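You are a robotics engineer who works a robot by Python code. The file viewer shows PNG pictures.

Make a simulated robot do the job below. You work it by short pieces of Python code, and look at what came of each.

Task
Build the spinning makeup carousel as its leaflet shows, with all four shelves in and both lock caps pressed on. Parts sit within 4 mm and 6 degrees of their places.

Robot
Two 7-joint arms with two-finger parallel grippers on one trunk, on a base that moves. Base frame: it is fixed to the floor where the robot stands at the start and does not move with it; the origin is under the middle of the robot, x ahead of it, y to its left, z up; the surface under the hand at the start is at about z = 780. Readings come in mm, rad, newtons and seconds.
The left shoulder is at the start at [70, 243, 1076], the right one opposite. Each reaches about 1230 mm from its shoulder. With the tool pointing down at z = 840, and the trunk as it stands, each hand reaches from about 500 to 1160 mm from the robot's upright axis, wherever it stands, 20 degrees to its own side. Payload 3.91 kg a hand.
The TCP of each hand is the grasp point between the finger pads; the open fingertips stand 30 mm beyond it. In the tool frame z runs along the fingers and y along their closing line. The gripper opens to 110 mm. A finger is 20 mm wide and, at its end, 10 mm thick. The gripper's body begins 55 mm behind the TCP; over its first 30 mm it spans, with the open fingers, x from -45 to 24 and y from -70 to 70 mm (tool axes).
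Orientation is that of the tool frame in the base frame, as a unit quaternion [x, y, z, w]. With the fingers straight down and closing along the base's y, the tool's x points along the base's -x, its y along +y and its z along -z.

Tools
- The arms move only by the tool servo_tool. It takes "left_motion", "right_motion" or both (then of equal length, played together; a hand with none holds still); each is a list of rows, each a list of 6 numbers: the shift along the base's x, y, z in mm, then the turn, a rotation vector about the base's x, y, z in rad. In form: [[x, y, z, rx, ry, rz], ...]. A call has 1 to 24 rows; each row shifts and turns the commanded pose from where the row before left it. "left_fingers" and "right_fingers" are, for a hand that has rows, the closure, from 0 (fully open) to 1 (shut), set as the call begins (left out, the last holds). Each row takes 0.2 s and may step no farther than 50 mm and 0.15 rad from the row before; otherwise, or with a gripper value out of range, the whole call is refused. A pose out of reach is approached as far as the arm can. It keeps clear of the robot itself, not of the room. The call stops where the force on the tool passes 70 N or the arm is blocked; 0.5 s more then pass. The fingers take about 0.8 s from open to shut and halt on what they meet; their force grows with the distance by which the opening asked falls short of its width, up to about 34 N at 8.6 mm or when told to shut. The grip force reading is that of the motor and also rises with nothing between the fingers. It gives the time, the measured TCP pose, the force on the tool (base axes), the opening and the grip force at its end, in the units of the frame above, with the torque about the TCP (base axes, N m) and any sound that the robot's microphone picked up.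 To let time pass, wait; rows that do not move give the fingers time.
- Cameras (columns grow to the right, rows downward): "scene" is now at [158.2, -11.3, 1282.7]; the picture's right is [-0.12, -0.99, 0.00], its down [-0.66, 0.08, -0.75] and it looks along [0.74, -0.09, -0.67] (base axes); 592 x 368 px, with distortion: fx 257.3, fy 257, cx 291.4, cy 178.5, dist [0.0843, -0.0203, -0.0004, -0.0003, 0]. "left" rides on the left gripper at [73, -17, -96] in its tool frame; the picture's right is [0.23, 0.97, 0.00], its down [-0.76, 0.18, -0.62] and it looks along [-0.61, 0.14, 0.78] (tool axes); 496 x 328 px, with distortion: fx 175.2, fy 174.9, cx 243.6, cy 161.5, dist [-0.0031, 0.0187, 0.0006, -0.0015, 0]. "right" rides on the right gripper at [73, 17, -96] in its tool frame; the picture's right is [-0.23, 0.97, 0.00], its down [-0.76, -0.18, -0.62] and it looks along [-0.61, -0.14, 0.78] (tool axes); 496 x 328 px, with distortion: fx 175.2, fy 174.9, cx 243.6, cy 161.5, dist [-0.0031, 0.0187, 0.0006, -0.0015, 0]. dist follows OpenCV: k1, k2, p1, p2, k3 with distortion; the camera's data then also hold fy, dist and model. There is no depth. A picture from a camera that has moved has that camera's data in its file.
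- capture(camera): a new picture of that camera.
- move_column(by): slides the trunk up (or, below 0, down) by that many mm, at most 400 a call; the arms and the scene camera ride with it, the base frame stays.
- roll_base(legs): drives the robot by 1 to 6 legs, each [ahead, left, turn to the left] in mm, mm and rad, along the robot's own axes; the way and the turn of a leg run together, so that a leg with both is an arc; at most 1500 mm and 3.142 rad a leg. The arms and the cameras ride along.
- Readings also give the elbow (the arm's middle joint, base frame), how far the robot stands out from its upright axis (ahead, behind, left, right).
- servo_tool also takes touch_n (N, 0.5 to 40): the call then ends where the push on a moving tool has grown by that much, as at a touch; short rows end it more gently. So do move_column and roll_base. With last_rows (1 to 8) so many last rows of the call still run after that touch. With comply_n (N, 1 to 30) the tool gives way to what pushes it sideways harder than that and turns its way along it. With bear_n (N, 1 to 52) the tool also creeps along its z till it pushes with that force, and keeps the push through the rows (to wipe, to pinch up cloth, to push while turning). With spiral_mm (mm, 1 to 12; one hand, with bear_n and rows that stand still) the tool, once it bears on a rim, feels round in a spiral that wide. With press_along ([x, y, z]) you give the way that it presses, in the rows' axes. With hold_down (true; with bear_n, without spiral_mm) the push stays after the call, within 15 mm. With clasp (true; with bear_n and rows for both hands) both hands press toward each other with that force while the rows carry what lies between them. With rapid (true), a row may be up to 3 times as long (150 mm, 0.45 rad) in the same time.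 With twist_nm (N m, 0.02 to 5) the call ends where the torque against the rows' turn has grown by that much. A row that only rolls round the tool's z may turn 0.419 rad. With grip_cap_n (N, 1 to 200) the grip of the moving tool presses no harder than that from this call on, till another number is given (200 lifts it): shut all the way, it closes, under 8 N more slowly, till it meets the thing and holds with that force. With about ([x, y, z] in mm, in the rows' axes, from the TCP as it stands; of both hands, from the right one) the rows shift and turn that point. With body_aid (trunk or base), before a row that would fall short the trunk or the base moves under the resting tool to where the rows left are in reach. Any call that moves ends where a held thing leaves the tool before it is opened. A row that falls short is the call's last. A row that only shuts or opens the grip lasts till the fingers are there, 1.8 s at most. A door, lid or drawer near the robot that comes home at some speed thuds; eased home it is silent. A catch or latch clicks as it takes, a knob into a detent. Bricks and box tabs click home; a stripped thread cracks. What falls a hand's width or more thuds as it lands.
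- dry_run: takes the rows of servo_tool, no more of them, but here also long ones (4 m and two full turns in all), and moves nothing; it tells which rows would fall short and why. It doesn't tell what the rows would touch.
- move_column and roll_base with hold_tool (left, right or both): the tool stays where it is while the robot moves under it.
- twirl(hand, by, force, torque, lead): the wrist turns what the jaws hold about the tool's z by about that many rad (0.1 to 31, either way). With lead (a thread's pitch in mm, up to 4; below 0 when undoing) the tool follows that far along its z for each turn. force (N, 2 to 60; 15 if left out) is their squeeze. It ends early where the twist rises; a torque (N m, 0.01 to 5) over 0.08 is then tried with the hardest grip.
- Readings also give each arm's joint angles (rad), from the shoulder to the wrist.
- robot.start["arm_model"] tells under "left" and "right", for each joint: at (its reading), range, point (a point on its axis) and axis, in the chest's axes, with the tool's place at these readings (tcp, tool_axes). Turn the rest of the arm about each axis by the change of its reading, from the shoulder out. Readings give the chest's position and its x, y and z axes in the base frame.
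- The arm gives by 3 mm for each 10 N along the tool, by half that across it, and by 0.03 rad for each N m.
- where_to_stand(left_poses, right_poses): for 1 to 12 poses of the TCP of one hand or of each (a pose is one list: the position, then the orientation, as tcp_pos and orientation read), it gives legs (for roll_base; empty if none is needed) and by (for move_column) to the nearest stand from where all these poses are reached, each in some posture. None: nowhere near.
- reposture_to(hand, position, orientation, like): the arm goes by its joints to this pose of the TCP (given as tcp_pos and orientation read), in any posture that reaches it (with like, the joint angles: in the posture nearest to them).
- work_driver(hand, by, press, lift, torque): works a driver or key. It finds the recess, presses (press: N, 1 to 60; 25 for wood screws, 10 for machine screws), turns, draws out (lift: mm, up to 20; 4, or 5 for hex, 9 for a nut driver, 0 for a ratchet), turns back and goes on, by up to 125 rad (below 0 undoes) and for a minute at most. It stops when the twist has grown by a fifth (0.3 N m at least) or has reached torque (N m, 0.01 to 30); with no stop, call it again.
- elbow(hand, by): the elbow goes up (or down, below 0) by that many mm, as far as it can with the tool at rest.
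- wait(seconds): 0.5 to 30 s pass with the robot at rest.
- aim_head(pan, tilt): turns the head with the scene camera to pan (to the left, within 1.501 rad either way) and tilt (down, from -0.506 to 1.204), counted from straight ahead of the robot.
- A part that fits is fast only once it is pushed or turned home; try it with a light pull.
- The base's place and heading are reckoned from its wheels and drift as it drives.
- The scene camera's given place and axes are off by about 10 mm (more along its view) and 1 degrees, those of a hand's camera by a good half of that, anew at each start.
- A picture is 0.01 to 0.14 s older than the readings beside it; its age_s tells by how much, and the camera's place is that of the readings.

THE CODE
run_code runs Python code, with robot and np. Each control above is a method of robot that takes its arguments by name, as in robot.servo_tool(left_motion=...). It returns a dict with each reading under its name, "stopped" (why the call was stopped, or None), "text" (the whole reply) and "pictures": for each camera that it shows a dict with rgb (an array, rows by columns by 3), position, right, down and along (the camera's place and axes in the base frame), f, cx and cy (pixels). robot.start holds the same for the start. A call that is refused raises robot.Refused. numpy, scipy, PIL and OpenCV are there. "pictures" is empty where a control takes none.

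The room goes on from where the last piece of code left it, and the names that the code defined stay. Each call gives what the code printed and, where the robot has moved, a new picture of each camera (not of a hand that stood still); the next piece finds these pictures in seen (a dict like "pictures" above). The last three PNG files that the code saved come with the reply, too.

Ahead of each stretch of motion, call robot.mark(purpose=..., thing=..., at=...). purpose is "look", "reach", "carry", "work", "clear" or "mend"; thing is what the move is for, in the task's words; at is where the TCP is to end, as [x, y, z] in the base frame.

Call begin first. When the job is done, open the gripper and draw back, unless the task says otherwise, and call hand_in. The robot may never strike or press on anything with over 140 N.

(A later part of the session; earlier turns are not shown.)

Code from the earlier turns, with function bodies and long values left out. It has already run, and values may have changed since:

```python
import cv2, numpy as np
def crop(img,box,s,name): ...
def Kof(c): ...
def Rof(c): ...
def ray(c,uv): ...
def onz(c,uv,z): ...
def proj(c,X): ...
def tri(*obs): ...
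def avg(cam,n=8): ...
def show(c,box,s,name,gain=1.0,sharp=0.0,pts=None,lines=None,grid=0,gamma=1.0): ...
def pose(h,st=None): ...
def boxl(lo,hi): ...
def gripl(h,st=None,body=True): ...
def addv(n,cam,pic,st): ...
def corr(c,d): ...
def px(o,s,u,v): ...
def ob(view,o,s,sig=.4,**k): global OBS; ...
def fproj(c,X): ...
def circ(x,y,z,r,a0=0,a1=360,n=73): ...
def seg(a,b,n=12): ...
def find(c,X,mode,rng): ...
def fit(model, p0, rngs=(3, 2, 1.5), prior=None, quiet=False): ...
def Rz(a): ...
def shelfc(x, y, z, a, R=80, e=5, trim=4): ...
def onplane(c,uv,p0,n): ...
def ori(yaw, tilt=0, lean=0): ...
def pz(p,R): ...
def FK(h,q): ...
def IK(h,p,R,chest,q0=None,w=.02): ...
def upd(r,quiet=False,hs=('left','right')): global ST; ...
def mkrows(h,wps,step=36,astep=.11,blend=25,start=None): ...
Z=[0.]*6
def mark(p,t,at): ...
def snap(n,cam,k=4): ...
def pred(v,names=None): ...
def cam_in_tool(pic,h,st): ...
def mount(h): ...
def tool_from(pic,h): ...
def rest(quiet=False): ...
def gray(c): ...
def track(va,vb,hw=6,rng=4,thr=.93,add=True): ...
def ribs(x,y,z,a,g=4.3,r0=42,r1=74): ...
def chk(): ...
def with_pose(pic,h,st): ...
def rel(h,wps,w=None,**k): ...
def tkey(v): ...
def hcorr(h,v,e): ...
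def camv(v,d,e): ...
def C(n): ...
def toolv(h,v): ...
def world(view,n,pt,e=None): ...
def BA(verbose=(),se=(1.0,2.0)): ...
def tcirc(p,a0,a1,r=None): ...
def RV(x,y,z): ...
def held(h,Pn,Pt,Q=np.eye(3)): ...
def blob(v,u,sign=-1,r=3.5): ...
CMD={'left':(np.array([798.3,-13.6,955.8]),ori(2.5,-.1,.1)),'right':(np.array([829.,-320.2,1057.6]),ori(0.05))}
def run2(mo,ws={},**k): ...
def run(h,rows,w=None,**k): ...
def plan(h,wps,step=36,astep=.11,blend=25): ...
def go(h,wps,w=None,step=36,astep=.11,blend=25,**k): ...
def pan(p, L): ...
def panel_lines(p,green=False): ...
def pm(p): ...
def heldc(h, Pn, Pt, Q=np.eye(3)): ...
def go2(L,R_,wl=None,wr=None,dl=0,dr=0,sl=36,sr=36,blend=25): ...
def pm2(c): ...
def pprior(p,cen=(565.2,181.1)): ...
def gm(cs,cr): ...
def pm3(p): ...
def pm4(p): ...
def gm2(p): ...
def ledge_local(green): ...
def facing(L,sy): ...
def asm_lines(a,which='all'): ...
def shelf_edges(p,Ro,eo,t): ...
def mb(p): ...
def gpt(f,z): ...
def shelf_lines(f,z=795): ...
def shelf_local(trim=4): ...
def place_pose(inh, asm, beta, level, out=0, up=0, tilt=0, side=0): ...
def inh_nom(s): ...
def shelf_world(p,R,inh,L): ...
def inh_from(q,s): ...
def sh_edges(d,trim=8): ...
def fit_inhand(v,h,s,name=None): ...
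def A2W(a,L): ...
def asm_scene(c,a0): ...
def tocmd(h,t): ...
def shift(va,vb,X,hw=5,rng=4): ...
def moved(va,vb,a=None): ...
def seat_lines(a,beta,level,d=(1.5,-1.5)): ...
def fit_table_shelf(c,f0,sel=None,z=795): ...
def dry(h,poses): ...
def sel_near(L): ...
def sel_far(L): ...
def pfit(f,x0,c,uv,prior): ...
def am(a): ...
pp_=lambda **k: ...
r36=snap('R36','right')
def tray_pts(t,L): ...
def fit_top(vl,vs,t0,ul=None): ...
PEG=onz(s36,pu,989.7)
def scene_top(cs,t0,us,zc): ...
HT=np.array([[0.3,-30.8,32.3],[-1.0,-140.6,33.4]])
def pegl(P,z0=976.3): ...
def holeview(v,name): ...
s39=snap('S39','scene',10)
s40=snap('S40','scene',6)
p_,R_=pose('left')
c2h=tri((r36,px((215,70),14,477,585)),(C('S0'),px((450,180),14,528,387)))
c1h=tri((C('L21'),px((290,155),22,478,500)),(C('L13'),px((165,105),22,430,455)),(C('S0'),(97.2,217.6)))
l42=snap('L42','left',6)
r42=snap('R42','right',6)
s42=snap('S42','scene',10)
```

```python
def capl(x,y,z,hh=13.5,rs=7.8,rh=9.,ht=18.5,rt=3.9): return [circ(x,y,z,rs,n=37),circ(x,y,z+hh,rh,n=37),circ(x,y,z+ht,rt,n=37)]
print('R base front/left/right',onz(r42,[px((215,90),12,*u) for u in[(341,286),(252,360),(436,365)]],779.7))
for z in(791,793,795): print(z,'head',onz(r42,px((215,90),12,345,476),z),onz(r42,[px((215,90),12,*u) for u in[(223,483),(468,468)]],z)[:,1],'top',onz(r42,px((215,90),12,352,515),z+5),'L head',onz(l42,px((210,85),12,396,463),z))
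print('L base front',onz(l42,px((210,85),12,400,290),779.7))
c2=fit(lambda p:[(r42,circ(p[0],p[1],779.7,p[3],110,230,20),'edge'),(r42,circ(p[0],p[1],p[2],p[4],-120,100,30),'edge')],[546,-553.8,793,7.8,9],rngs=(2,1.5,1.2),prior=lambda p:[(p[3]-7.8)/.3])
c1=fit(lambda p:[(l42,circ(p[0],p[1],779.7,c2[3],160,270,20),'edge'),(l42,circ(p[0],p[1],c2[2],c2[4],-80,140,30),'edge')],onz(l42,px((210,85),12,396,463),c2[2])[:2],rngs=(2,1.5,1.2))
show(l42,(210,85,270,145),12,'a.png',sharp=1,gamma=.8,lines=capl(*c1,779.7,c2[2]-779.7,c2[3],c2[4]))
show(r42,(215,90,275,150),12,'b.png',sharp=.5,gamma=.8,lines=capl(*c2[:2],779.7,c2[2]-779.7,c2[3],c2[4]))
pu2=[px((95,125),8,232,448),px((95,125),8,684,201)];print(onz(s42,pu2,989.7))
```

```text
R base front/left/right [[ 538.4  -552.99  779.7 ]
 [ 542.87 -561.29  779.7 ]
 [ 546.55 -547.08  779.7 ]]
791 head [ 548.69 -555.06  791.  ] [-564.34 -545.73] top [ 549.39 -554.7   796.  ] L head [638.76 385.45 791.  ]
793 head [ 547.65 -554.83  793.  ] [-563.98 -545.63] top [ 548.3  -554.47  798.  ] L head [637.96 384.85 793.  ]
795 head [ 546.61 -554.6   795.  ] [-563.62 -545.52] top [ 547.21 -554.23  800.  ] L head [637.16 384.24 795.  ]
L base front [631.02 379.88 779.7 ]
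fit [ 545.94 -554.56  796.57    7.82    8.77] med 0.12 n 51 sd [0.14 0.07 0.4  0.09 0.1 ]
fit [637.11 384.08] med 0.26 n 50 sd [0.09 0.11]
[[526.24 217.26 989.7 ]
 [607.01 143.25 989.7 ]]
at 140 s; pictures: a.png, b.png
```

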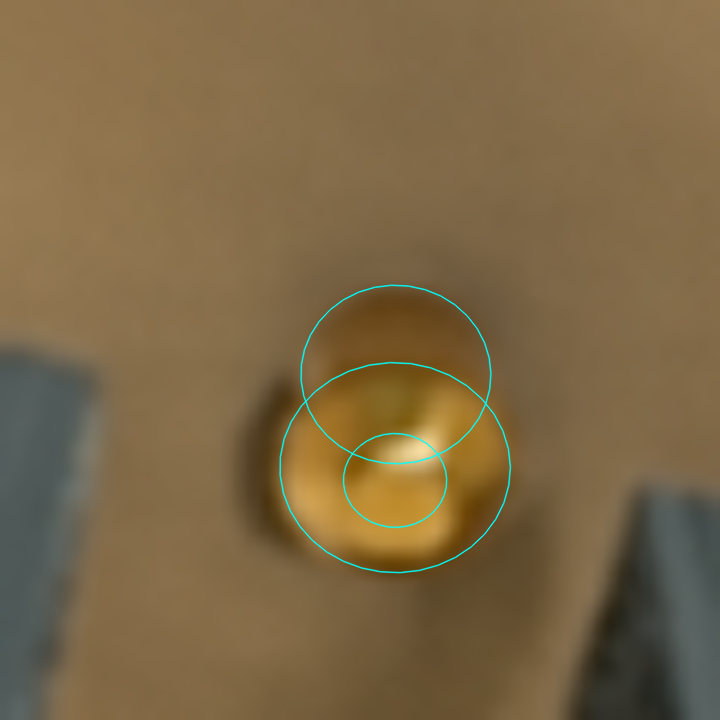

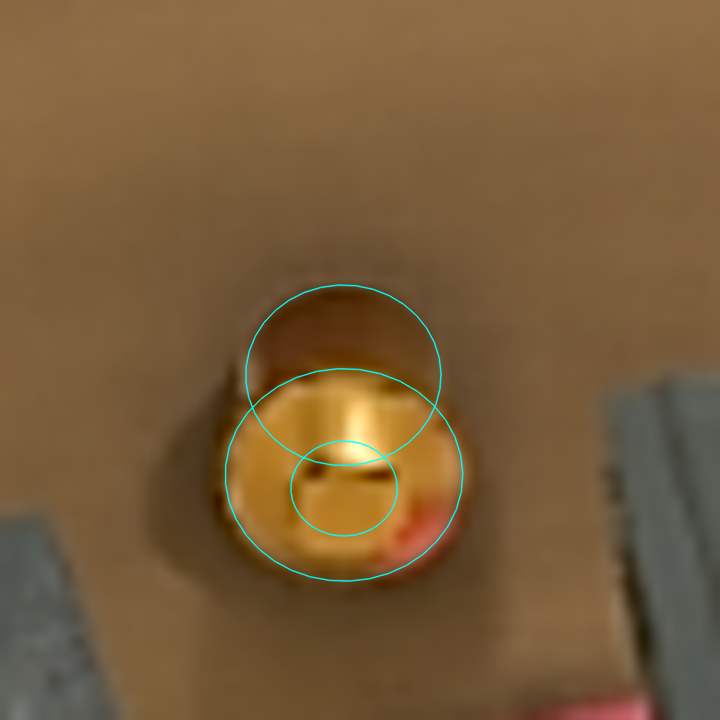

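```python
tl=tocmd('left',(np.r_[c1,815],ori(24.66)));tr=tocmd('right',(np.r_[c2[:2],815],ori(.26)))
go2([(tl[0]+[0,0,17],tl[1]),tl],[(tr[0]+[0,0,17],tr[1]),tr],sl=12,sr=12,blend=4)
r=run2({'left':[Z,Z],'right':[Z,Z]},{'left':0,'right':0})
rest()
l43=snap('L43','left',6);r43=snap('R43','right',6)
show(l43,(210,105,270,165),12,'a.png',sharp=1,gamma=.8,lines=capl(*pose('left')[0][:2],779.7,16.7,7.8,8.9,23))
show(r43,(215,110,275,170),12,'b.png',sharp=.5,gamma=.8,lines=capl(*pose('right')[0][:2],779.7,16.7,7.8,8.9,23))
if 14<r['left_gripper_width']<20:
    mark('carry','left lock cap onto its peg',[526.2,217.3,1016])
    p,R=CMD['left'];t=tocmd('left',(np.array([526.2,217.3,1047]),ori(24.66)))
    go('left',[p+[0,0,60],[605,340,1056],(t[0]+[8,12,8],t[1]),t],step=32,blend=35)
    rest()
    l44=snap('L44','left',8);s44=snap('S44','scene',8)
    show(l44,(210,95,270,165),12,'c.png',sharp=1,gamma=.8,grid=10)
```

```text
left [637.5 384.9 815.9] ypr [24.71  0.    0.  ] w 35.8 g 0.1 F [0.9, -0.1, -0.2] M [-0.02, 0.01, -0.01]
right [ 544.7 -555.1  814.9] ypr [ 0.34 -0.23  0.46] w 35.8 g 0.1 F [-0.2, 0.6, 0.2] M [0.01, 0.02, -0.01]
  t 140.8 stopped: None {"left joints allow a turn about the tool's z of": [4.189, -1.571], "right joints allow a turn about the tool's z of": [5.585, -0.349]}
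left [637.3 384.5 816.1] ypr [24.71  0.    0.  ] w 16.1 g 33.9 F [-1.0, -0.5, 0.2] M [-0.02, 0.01, 0.0]
right [ 546.1 -553.6  816.8] ypr [ 0.23 -0.34  0.  ] w 16.1 g 34.0 F [0.0, 0.0, 2.4] M [0.0, 0.0, -0.02]
  t 141.8 stopped: None {'left_mean force': [-0.19, -0.14, 0.27], 'right_mean force': [0.03, -0.21, 0.83], "left joints allow a turn about the tool's z of": [4.189, -1.571], "right joints allow a turn about the tool's z of": [5.585, -0.349]}
rest left [637.69 384.14 816.19] ypr [24.54  0.2   0.05] moved [ 0.39 -0.36  0.09]
rest right [ 546.84 -552.32  816.39] ypr [ 0.22 -0.3   0.08] moved [ 0.74  1.28 -0.41]
left [ 526.1  219.1 1048. ] ypr [24.71  0.    0.  ] w 16.0 g 34.3 F [0.2, 0.2, 0.0] M [0.01, -0.01, -0.04]
  t 145.0 stopped: None {"left joints allow a turn about the tool's z of": [4.712, -1.222]}
rest left [ 526.73  218.64 1047.4 ] ypr [24.67  0.14  0.11] moved [ 0.63 -0.46 -0.6 ]
rest right [ 546.89 -552.34  816.34] ypr [ 0.23 -0.26  0.11] moved [ 0.59  1.26 -0.46]
at 145 s; pictures: scene, right, left, a.png, b.png, c.png
```

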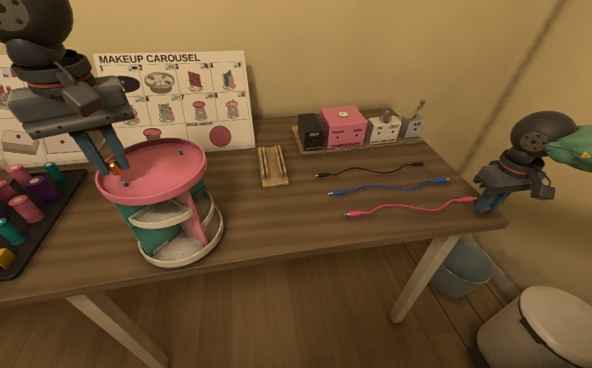

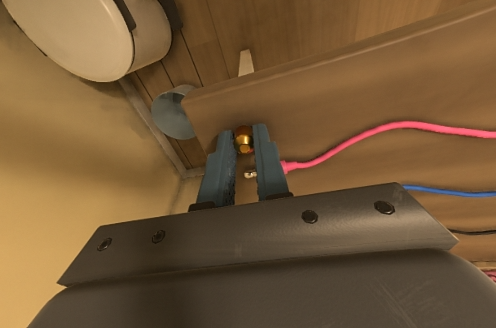

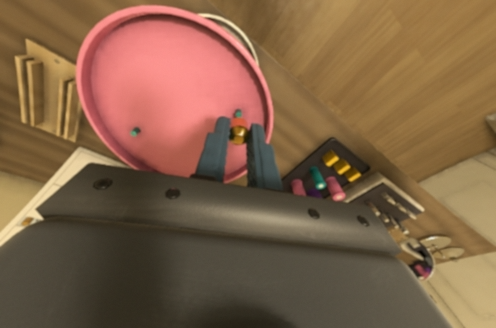

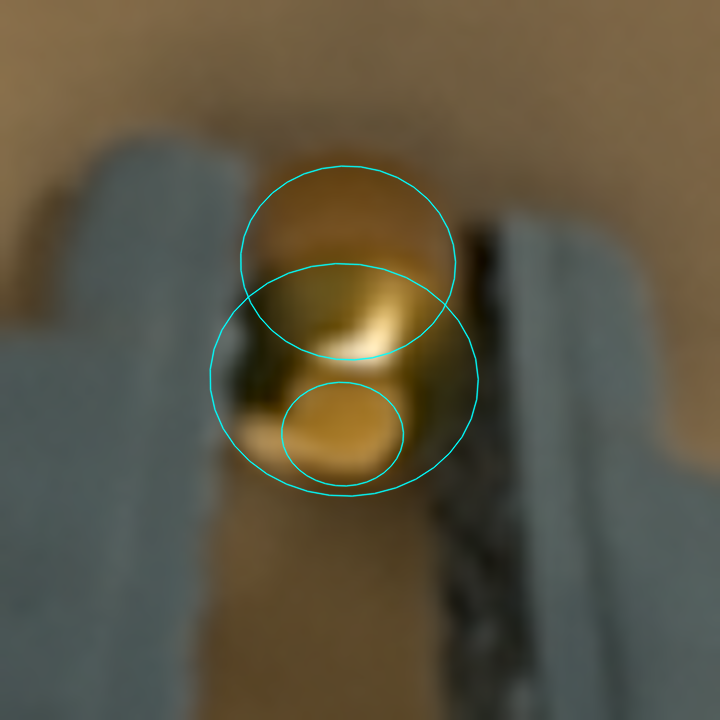

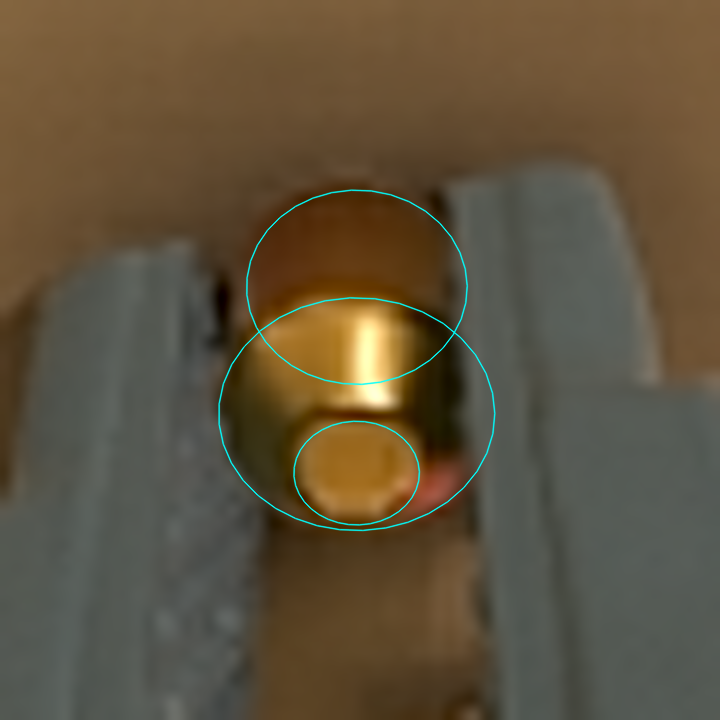

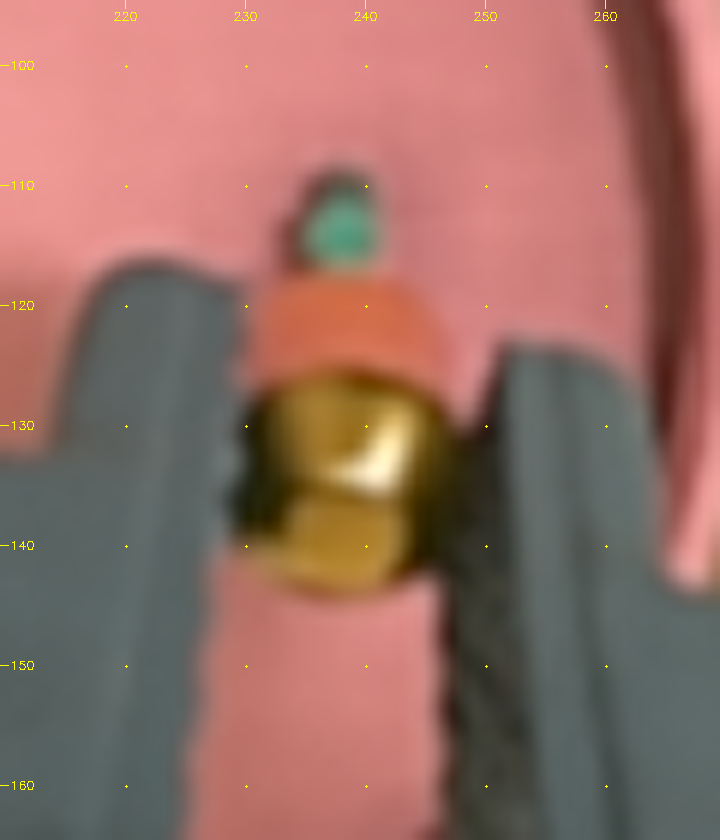

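```python
import inspect
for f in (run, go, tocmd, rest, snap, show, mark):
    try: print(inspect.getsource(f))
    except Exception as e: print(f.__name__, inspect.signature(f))
print(pose('left'), CMD['left'])
print(pose('right'), CMD['right'])
print(onz(l44,(238.1,114.0),990.5), onz(l44,(133,133),990.5))
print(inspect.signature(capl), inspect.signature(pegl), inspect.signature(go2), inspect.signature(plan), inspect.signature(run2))
show(l44,(0,0,496,328),2,'a.png')
show(l44,(210,95,290,160),12,'b.png')
show(s44,(0,0,592,368),2,'c.png')
```

```text
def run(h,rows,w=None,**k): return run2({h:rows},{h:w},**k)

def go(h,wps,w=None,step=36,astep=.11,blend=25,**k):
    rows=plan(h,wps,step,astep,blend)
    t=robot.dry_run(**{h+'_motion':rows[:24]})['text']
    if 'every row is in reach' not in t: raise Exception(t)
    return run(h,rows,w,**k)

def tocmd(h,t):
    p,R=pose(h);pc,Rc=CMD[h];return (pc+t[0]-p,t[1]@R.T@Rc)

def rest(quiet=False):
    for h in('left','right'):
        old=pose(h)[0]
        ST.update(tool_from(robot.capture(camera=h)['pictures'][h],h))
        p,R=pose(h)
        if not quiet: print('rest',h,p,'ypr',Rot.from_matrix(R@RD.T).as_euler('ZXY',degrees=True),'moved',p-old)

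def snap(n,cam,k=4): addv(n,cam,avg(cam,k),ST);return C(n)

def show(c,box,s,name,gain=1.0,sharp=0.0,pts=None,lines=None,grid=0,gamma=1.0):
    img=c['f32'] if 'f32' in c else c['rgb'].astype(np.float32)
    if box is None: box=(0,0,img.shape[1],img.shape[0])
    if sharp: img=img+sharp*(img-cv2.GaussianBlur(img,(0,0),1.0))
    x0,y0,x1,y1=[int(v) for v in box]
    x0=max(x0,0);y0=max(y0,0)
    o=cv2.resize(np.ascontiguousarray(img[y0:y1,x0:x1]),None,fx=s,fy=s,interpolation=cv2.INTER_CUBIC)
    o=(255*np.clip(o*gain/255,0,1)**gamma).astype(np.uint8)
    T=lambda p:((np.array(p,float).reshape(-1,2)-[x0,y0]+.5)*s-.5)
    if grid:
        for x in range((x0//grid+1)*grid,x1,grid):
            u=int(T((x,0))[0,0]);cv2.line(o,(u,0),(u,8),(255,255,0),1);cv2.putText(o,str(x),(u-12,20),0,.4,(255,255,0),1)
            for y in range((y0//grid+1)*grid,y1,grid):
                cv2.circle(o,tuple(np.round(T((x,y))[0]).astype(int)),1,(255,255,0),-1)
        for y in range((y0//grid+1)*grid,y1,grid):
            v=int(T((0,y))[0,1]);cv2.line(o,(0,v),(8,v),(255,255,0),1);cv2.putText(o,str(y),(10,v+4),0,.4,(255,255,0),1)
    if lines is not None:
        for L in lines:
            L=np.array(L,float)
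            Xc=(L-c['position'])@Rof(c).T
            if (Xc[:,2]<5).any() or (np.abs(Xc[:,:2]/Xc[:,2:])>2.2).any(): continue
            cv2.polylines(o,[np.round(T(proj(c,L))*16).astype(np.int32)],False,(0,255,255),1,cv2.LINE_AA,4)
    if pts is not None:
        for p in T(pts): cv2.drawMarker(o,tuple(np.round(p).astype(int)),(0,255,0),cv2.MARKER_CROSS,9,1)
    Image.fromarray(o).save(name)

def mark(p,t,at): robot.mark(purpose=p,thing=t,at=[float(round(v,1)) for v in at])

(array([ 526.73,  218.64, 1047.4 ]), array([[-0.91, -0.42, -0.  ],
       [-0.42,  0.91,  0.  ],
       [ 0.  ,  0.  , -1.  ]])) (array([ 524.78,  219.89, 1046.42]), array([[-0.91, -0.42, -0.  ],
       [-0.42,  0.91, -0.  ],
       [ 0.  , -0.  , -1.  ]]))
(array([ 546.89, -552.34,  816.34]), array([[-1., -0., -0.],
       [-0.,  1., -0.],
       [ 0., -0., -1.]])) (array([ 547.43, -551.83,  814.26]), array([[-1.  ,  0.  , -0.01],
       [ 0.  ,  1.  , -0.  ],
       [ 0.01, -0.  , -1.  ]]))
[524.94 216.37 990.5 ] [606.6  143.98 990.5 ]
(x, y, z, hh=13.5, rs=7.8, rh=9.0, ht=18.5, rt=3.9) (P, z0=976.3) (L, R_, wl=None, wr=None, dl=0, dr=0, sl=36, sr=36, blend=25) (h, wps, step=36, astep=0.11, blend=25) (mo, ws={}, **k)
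at 145 s; pictures: a.png, b.png, c.png
```

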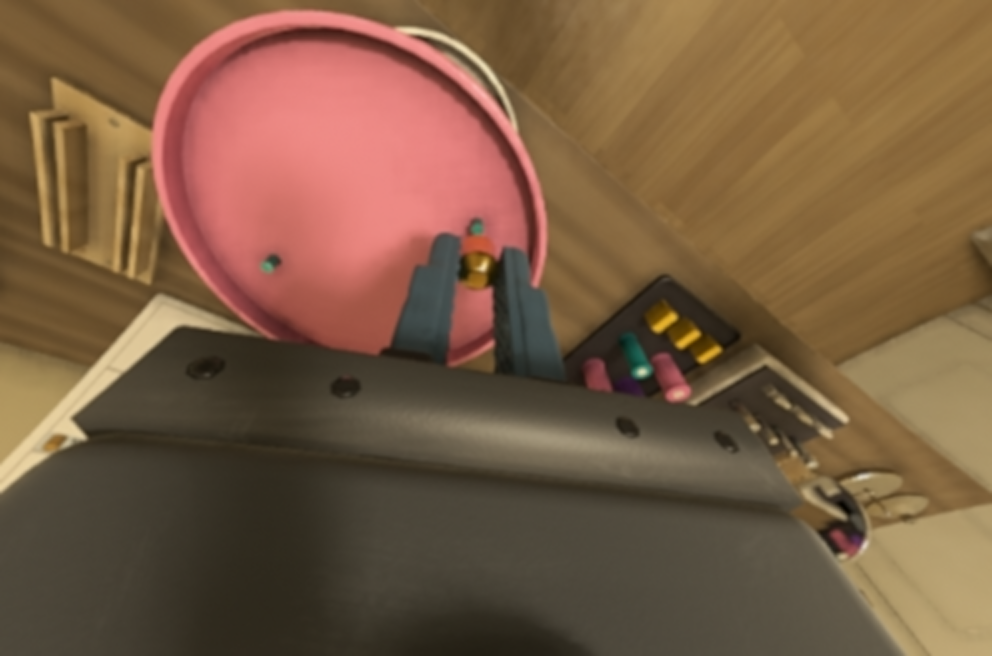

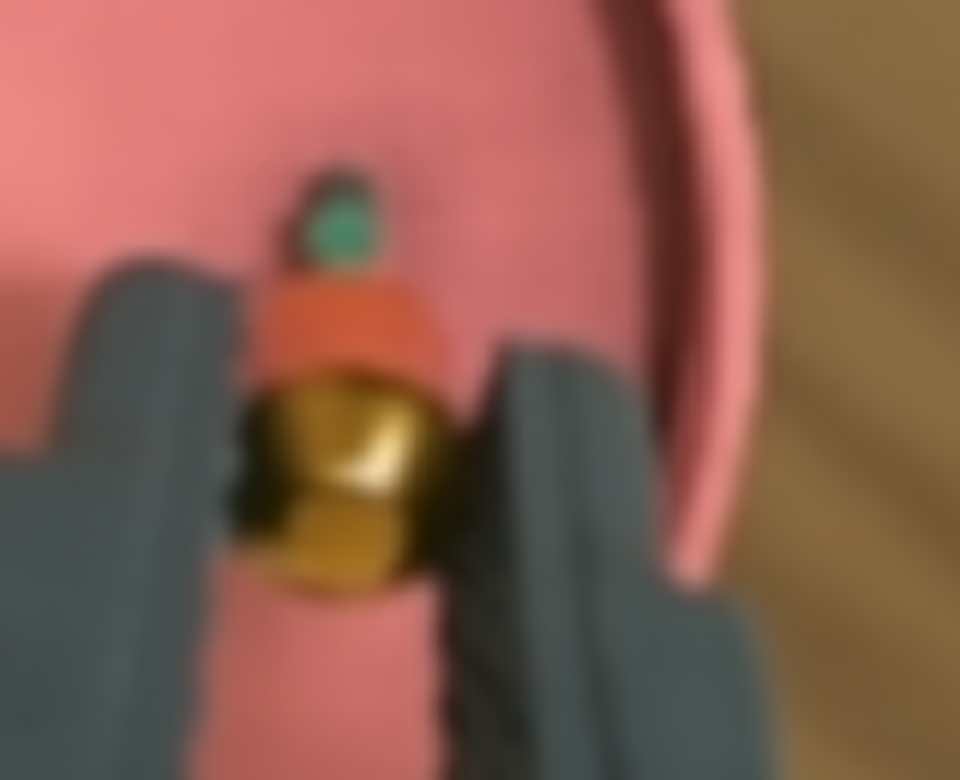

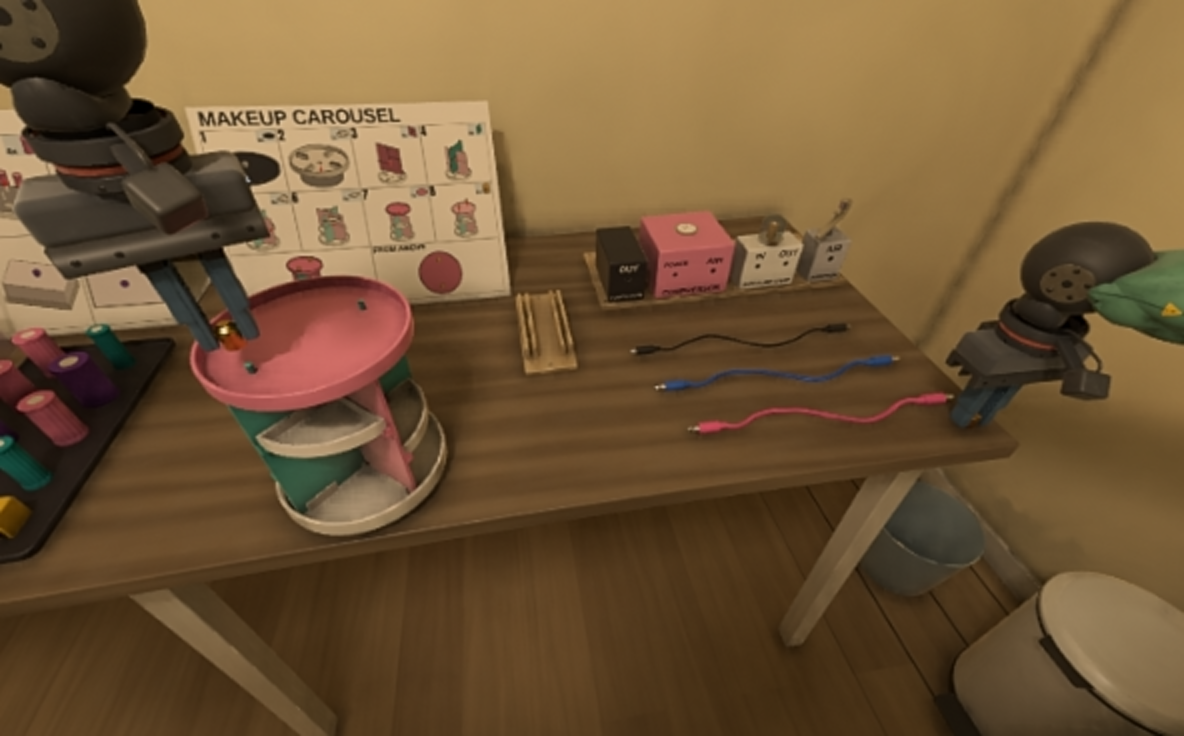

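```python
p,R=pose('left')
cb=p+R@np.array([1.0,0,36.5]); print('cap bottom',cb)
Pg=np.array([524.94,216.37,990.5])
L=capl(cb[0],cb[1],cb[2],16.7,7.8,8.9,23)+pegl(Pg,980)
show(l44,(215,100,265,150),18,'a.png',lines=L,sharp=1)
show(s44,(100,150,145,195),20,'b.png',lines=L,sharp=1,gamma=.8)
show(s44,(100,150,145,195),20,'c.png',sharp=1,gamma=.8)
```

```text
cap bottom [ 525.73  218.28 1010.9 ]
at 145 s; pictures: a.png, b.png, c.png
```

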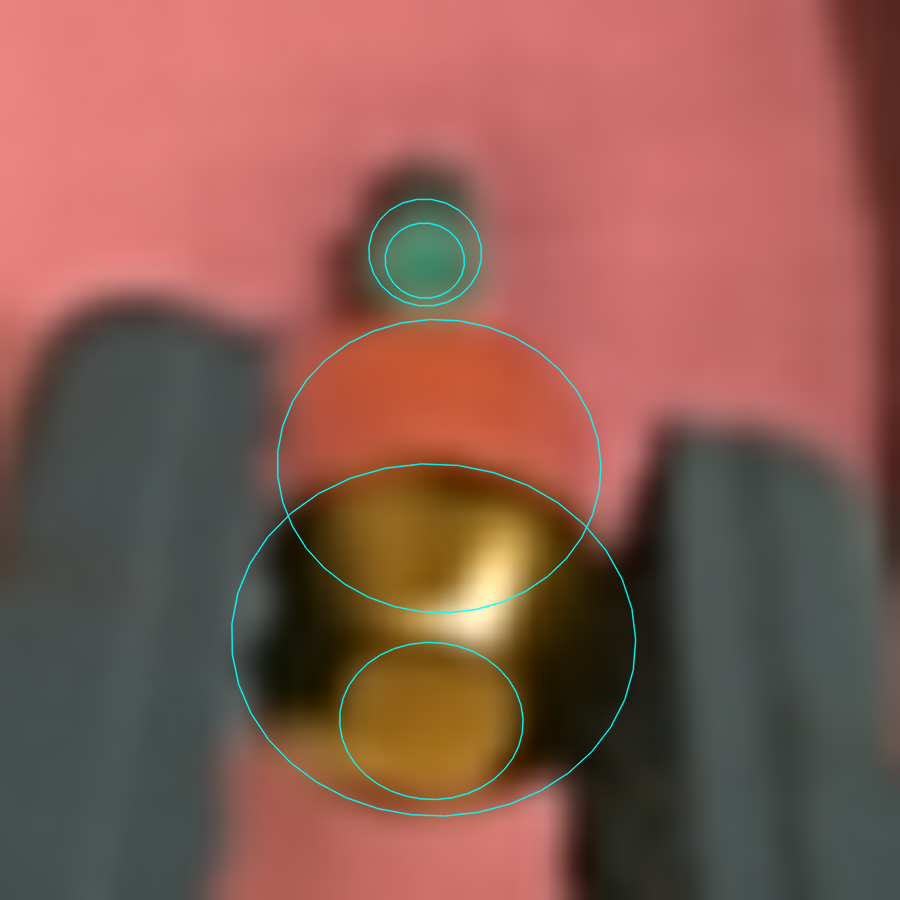

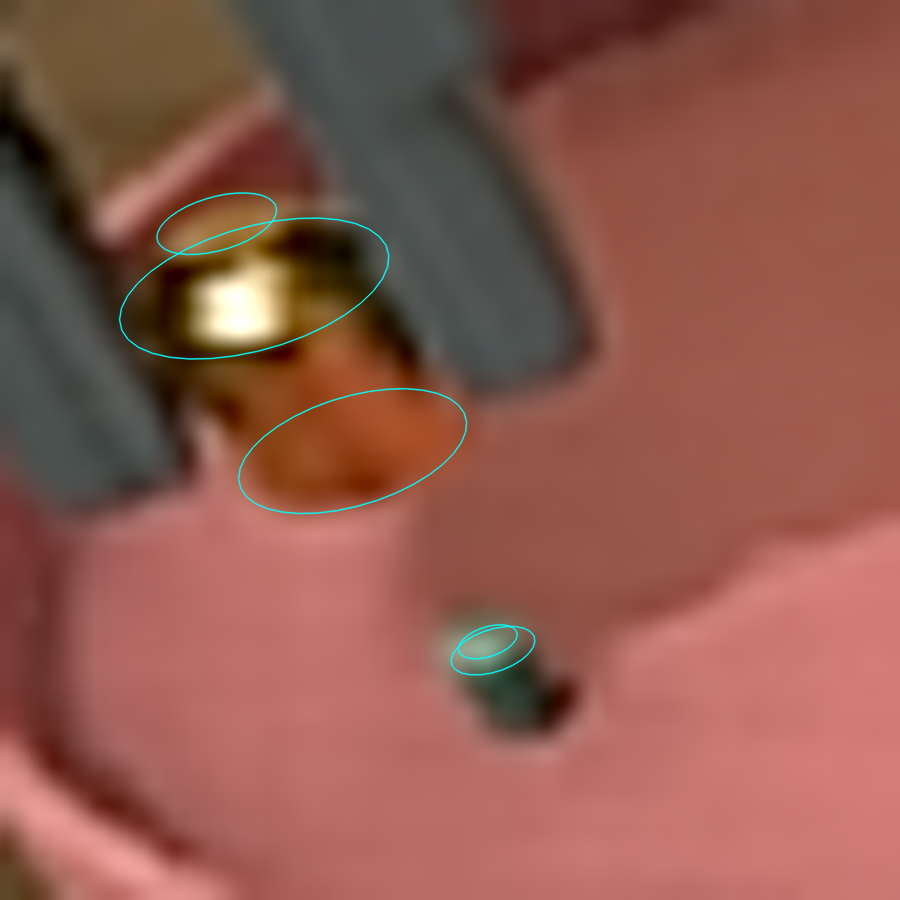

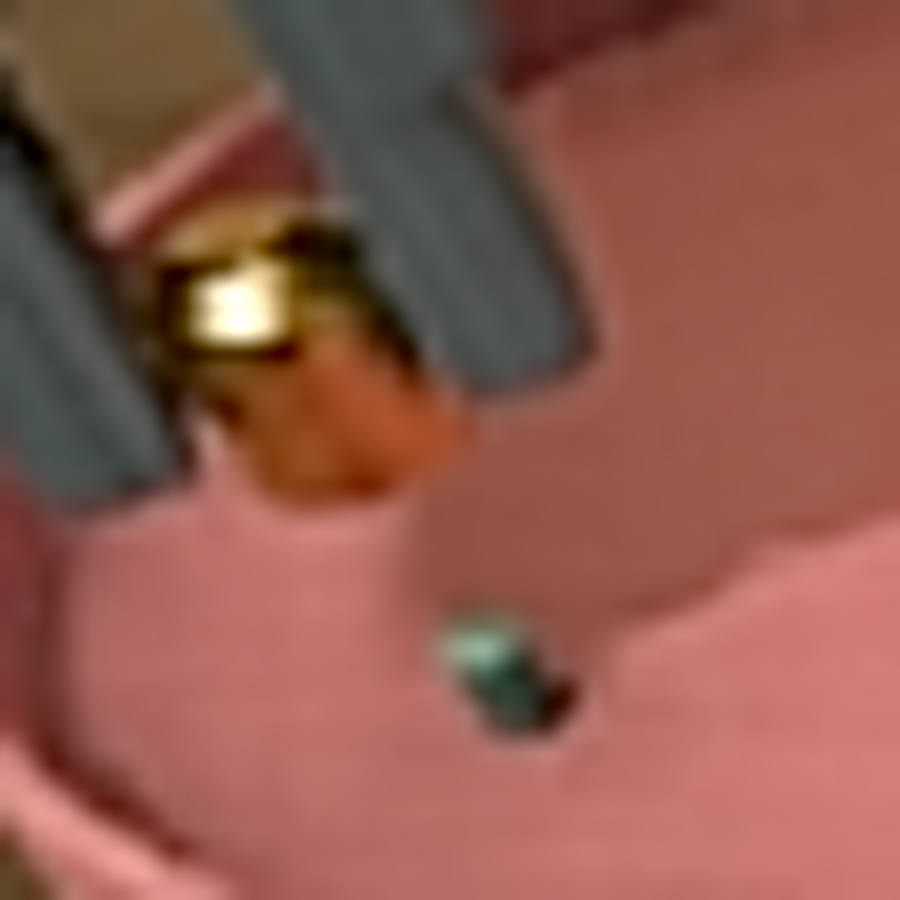

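```python
mark('carry','left lock cap onto its peg',(525.9,216.9,1022))
rows=[[-0.8,-1.7,-8,0,0,0],[0,0,-5,0,0,0],[0,0,-4,0,0,0]]+[[0,0,-1.5,0,0,0]]*8
r=run('left',rows,touch_n=4)
print(r['text'])
rest()
l45=snap('L45','left');s45=snap('S45','scene')
p,R=pose('left')
cb=p+R@np.array([1.0,0,36.5]); print('cap bottom',cb)
L=capl(cb[0],cb[1],cb[2],16.7,7.8,8.9,23)+pegl(Pg,980)
show(l45,(215,100,265,150),18,'a.png',lines=L,sharp=1)
show(s45,(100,150,145,195),20,'b.png',lines=L,sharp=1,gamma=.8)
show(s45,(100,150,145,195),20,'c.png',sharp=1,gamma=.8)
```

```text
left [ 525.2  216.5 1019.8] ypr [24.82  0.25  0.06] w 16.0 g 34.5 F [0.2, -0.5, 1.3] M [0.06, 0.0, -0.01]
  t 148.1 stopped: stopped in row 11 (left hand): the force on the tool changed by as much as was asked; the commanded pose now lies on the row's line, as far along as the tool got {"left joints allow a turn about the tool's z of": [4.712, -1.222], 'stopped in row 11 (left hand)': "the force on the tool changed by as much as was asked; the commanded pose now lies on the row's line, as far along as the tool got"}
t: 148.1
left_tcp_pos: [525.2, 216.5, 1019.8]
left_orientation: [-0.215, 0.977, 0.002, -0.001]
left_force: [0.2, -0.5, 1.3]
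left_moment: [0.06, 0.0, -0.01]
left_gripper_width: 16.0
left_grip_force: 34.5
left_joint angles: [1.885, 1.044, -1.595, 2.354, 1.854, -1.634, 1.747]
left_elbow: [359.1, 691.7, 1171.5]
right_tcp_pos: [546.1, -553.4, 816.9]
right_orientation: [-0.002, 1.0, -0.003, -0.001]
right_force: [0.7, 0.8, -0.9]
right_moment: [-0.04, -0.01, 0.02]
right_gripper_width: 16.1
right_grip_force: 34.5
right_joint angles: [1.407, 1.583, -1.546, 2.14, -1.653, 1.45, -2.581]
right_elbow: [100.0, -783.2, 1073.7]
left joints allow a turn about the tool's z of: [4.712, -1.222]
trunk travel left (down, up): [-523.0, 417.0]
robot x, y, heading: [-1.1, -1.6, -0.0]
stands out: [603.0, 270.0, 768.0, 867.0]
chest position: [7.5, -0.5, 1076.5]
chest axes: [[1.0, 0.0, -0.0061], [0.0, 1.0, 0.0016], [0.0061, -0.0016, 1.0]]
head pan, tilt: [-0.117, 0.717]
stopped in row 11 (left hand): the force on the tool changed by as much as was asked; the commanded pose now lies on the row's line, as far along as the tool got
rest left [ 525.23  216.91 1018.59] ypr [24.58  0.12  0.11] moved [0. 0. 0.]
rest right [ 546.77 -552.08  816.44] ypr [ 0.22 -0.28  0.12] moved [0. 0. 0.]
cap bottom [524.22 216.53 982.1 ]
at 148 s; pictures: scene, left, a.png, b.png, c.png
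```

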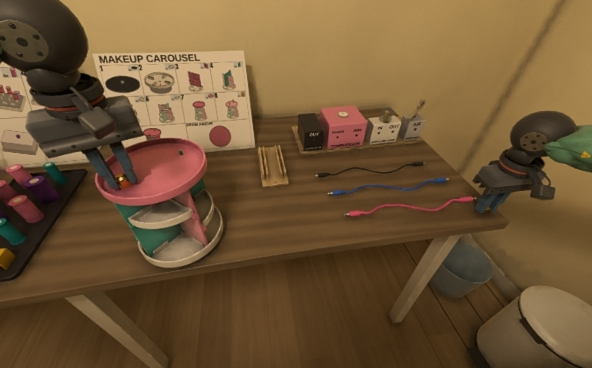

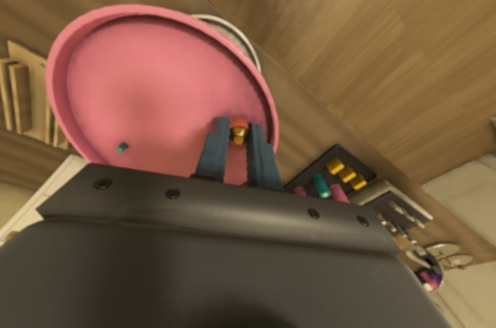

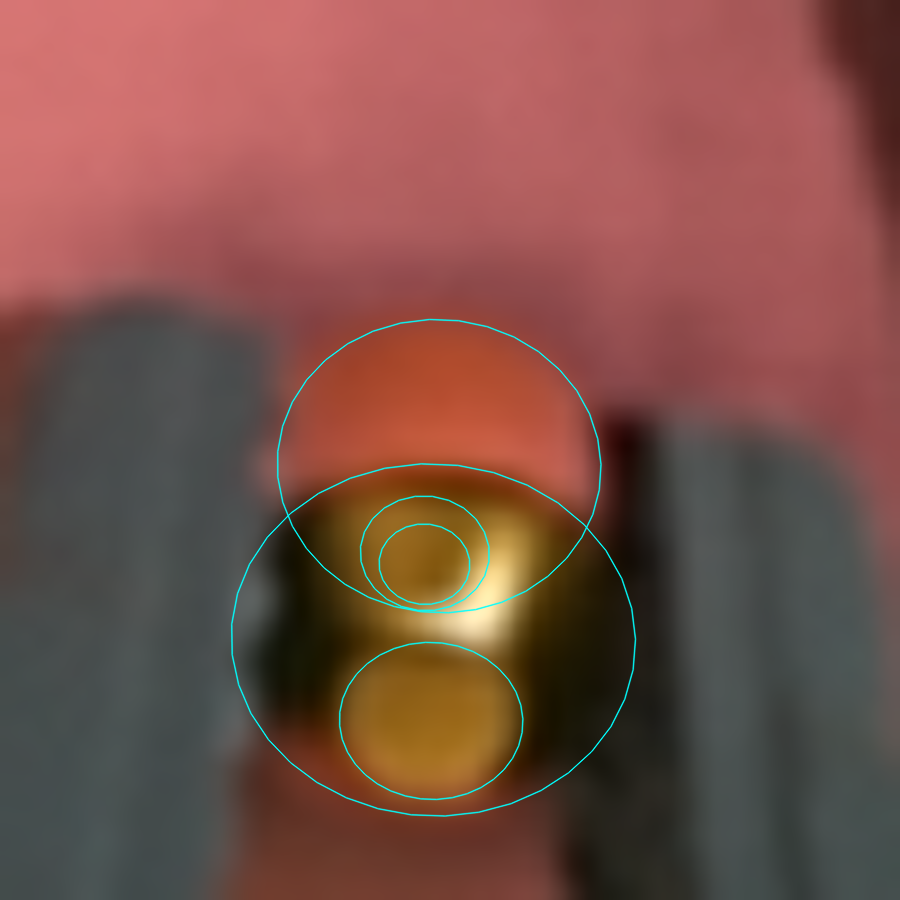

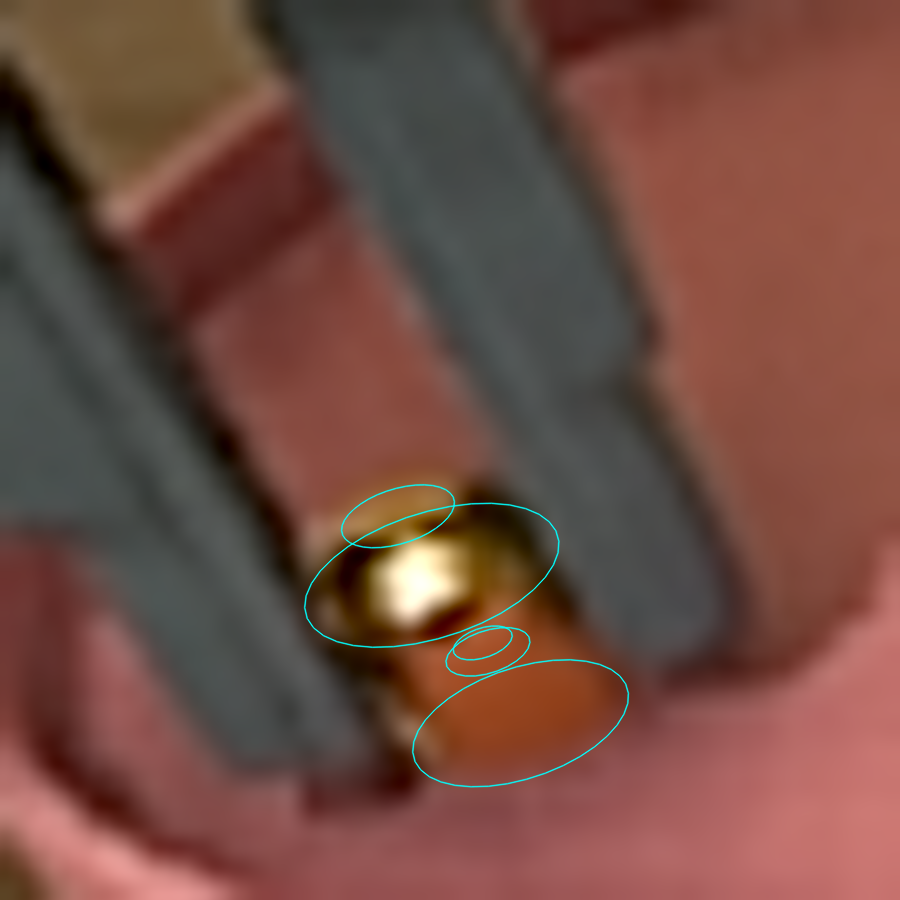

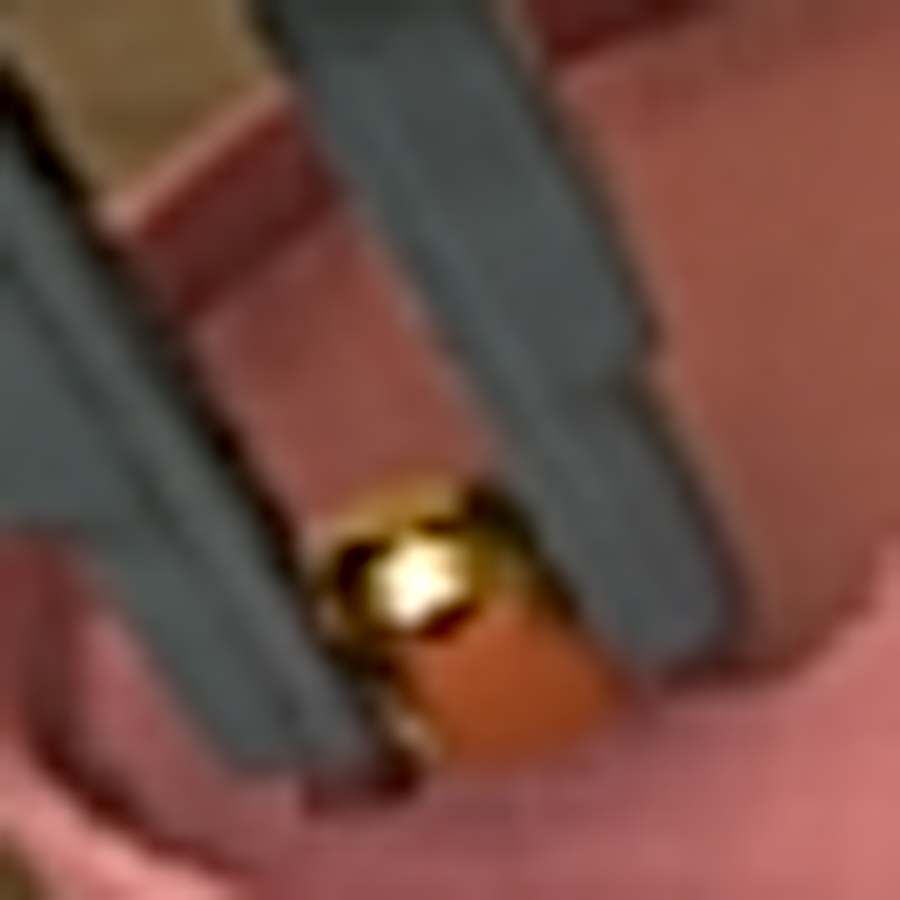

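```python
mark('work','press the left lock cap home',(525.4,216.9,1016.5))
rows=[[0.2,0,-1.0,0,0,0]]+[[0,0,-1.0,0,0,0]]*8+[Z,Z]
r=run('left',rows,touch_n=30)
print([ (k,r[k]) for k in r if 'sound' in k or 'hear' in k])
print(r['text'][-400:])
rest()
l46=snap('L46','left');s46=snap('S46','scene')
p,R=pose('left')
cb=p+R@np.array([1.0,0,36.5]); print('cap bottom',cb)
L=capl(cb[0],cb[1],cb[2],16.7,7.8,8.9,23)+pegl(Pg,980)
show(l46,(215,100,265,150),18,'a.png',lines=L,sharp=1)
show(s46,(100,150,145,195),20,'b.png',lines=L,sharp=1,gamma=.8)
show(s46,(70,110,250,290),5,'c.png',sharp=1,gamma=.8)
```

```text
left [ 524.1  216.5 1017.2] ypr [24.82  0.22 -0.05] w 16.1 g 33.8 F [-1.3, 1.0, 21.5] M [0.12, 0.04, 0.02]
  t 150.4 stopped: None {'left_mean force': [-1.13, 1.29, 22.35], 'right_mean force': [0.17, -0.08, -0.04], "left joints allow a turn about the tool's z of": [4.712, -1.222], 'heard': 'snap'}
[('heard', 'snap')]
55, 1.45, -2.581]
right_elbow: [99.8, -783.4, 1073.0]
left joints allow a turn about the tool's z of: [4.712, -1.222]
trunk travel left (down, up): [-523.0, 417.0]
robot x, y, heading: [-1.1, -1.6, -0.0]
stands out: [602.0, 270.0, 768.0, 868.0]
chest position: [5.8, -1.9, 1077.4]
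chest axes: [[1.0, 0.0, -0.0047], [0.0, 1.0, 0.002], [0.0047, -0.002, 1.0]]
head pan, tilt: [-0.117, 0.717]
heard: snap
rest left [ 525.54  216.58 1018.28] ypr [24.68  0.24 -0.01] moved [1.44 0.08 1.08]
rest right [ 546.52 -552.27  816.37] ypr [ 0.22 -0.27  0.09] moved [ 0.72  1.23 -0.43]
cap bottom [524.57 216.3  981.78]
at 150 s; pictures: scene, a.png, b.png, c.png
```

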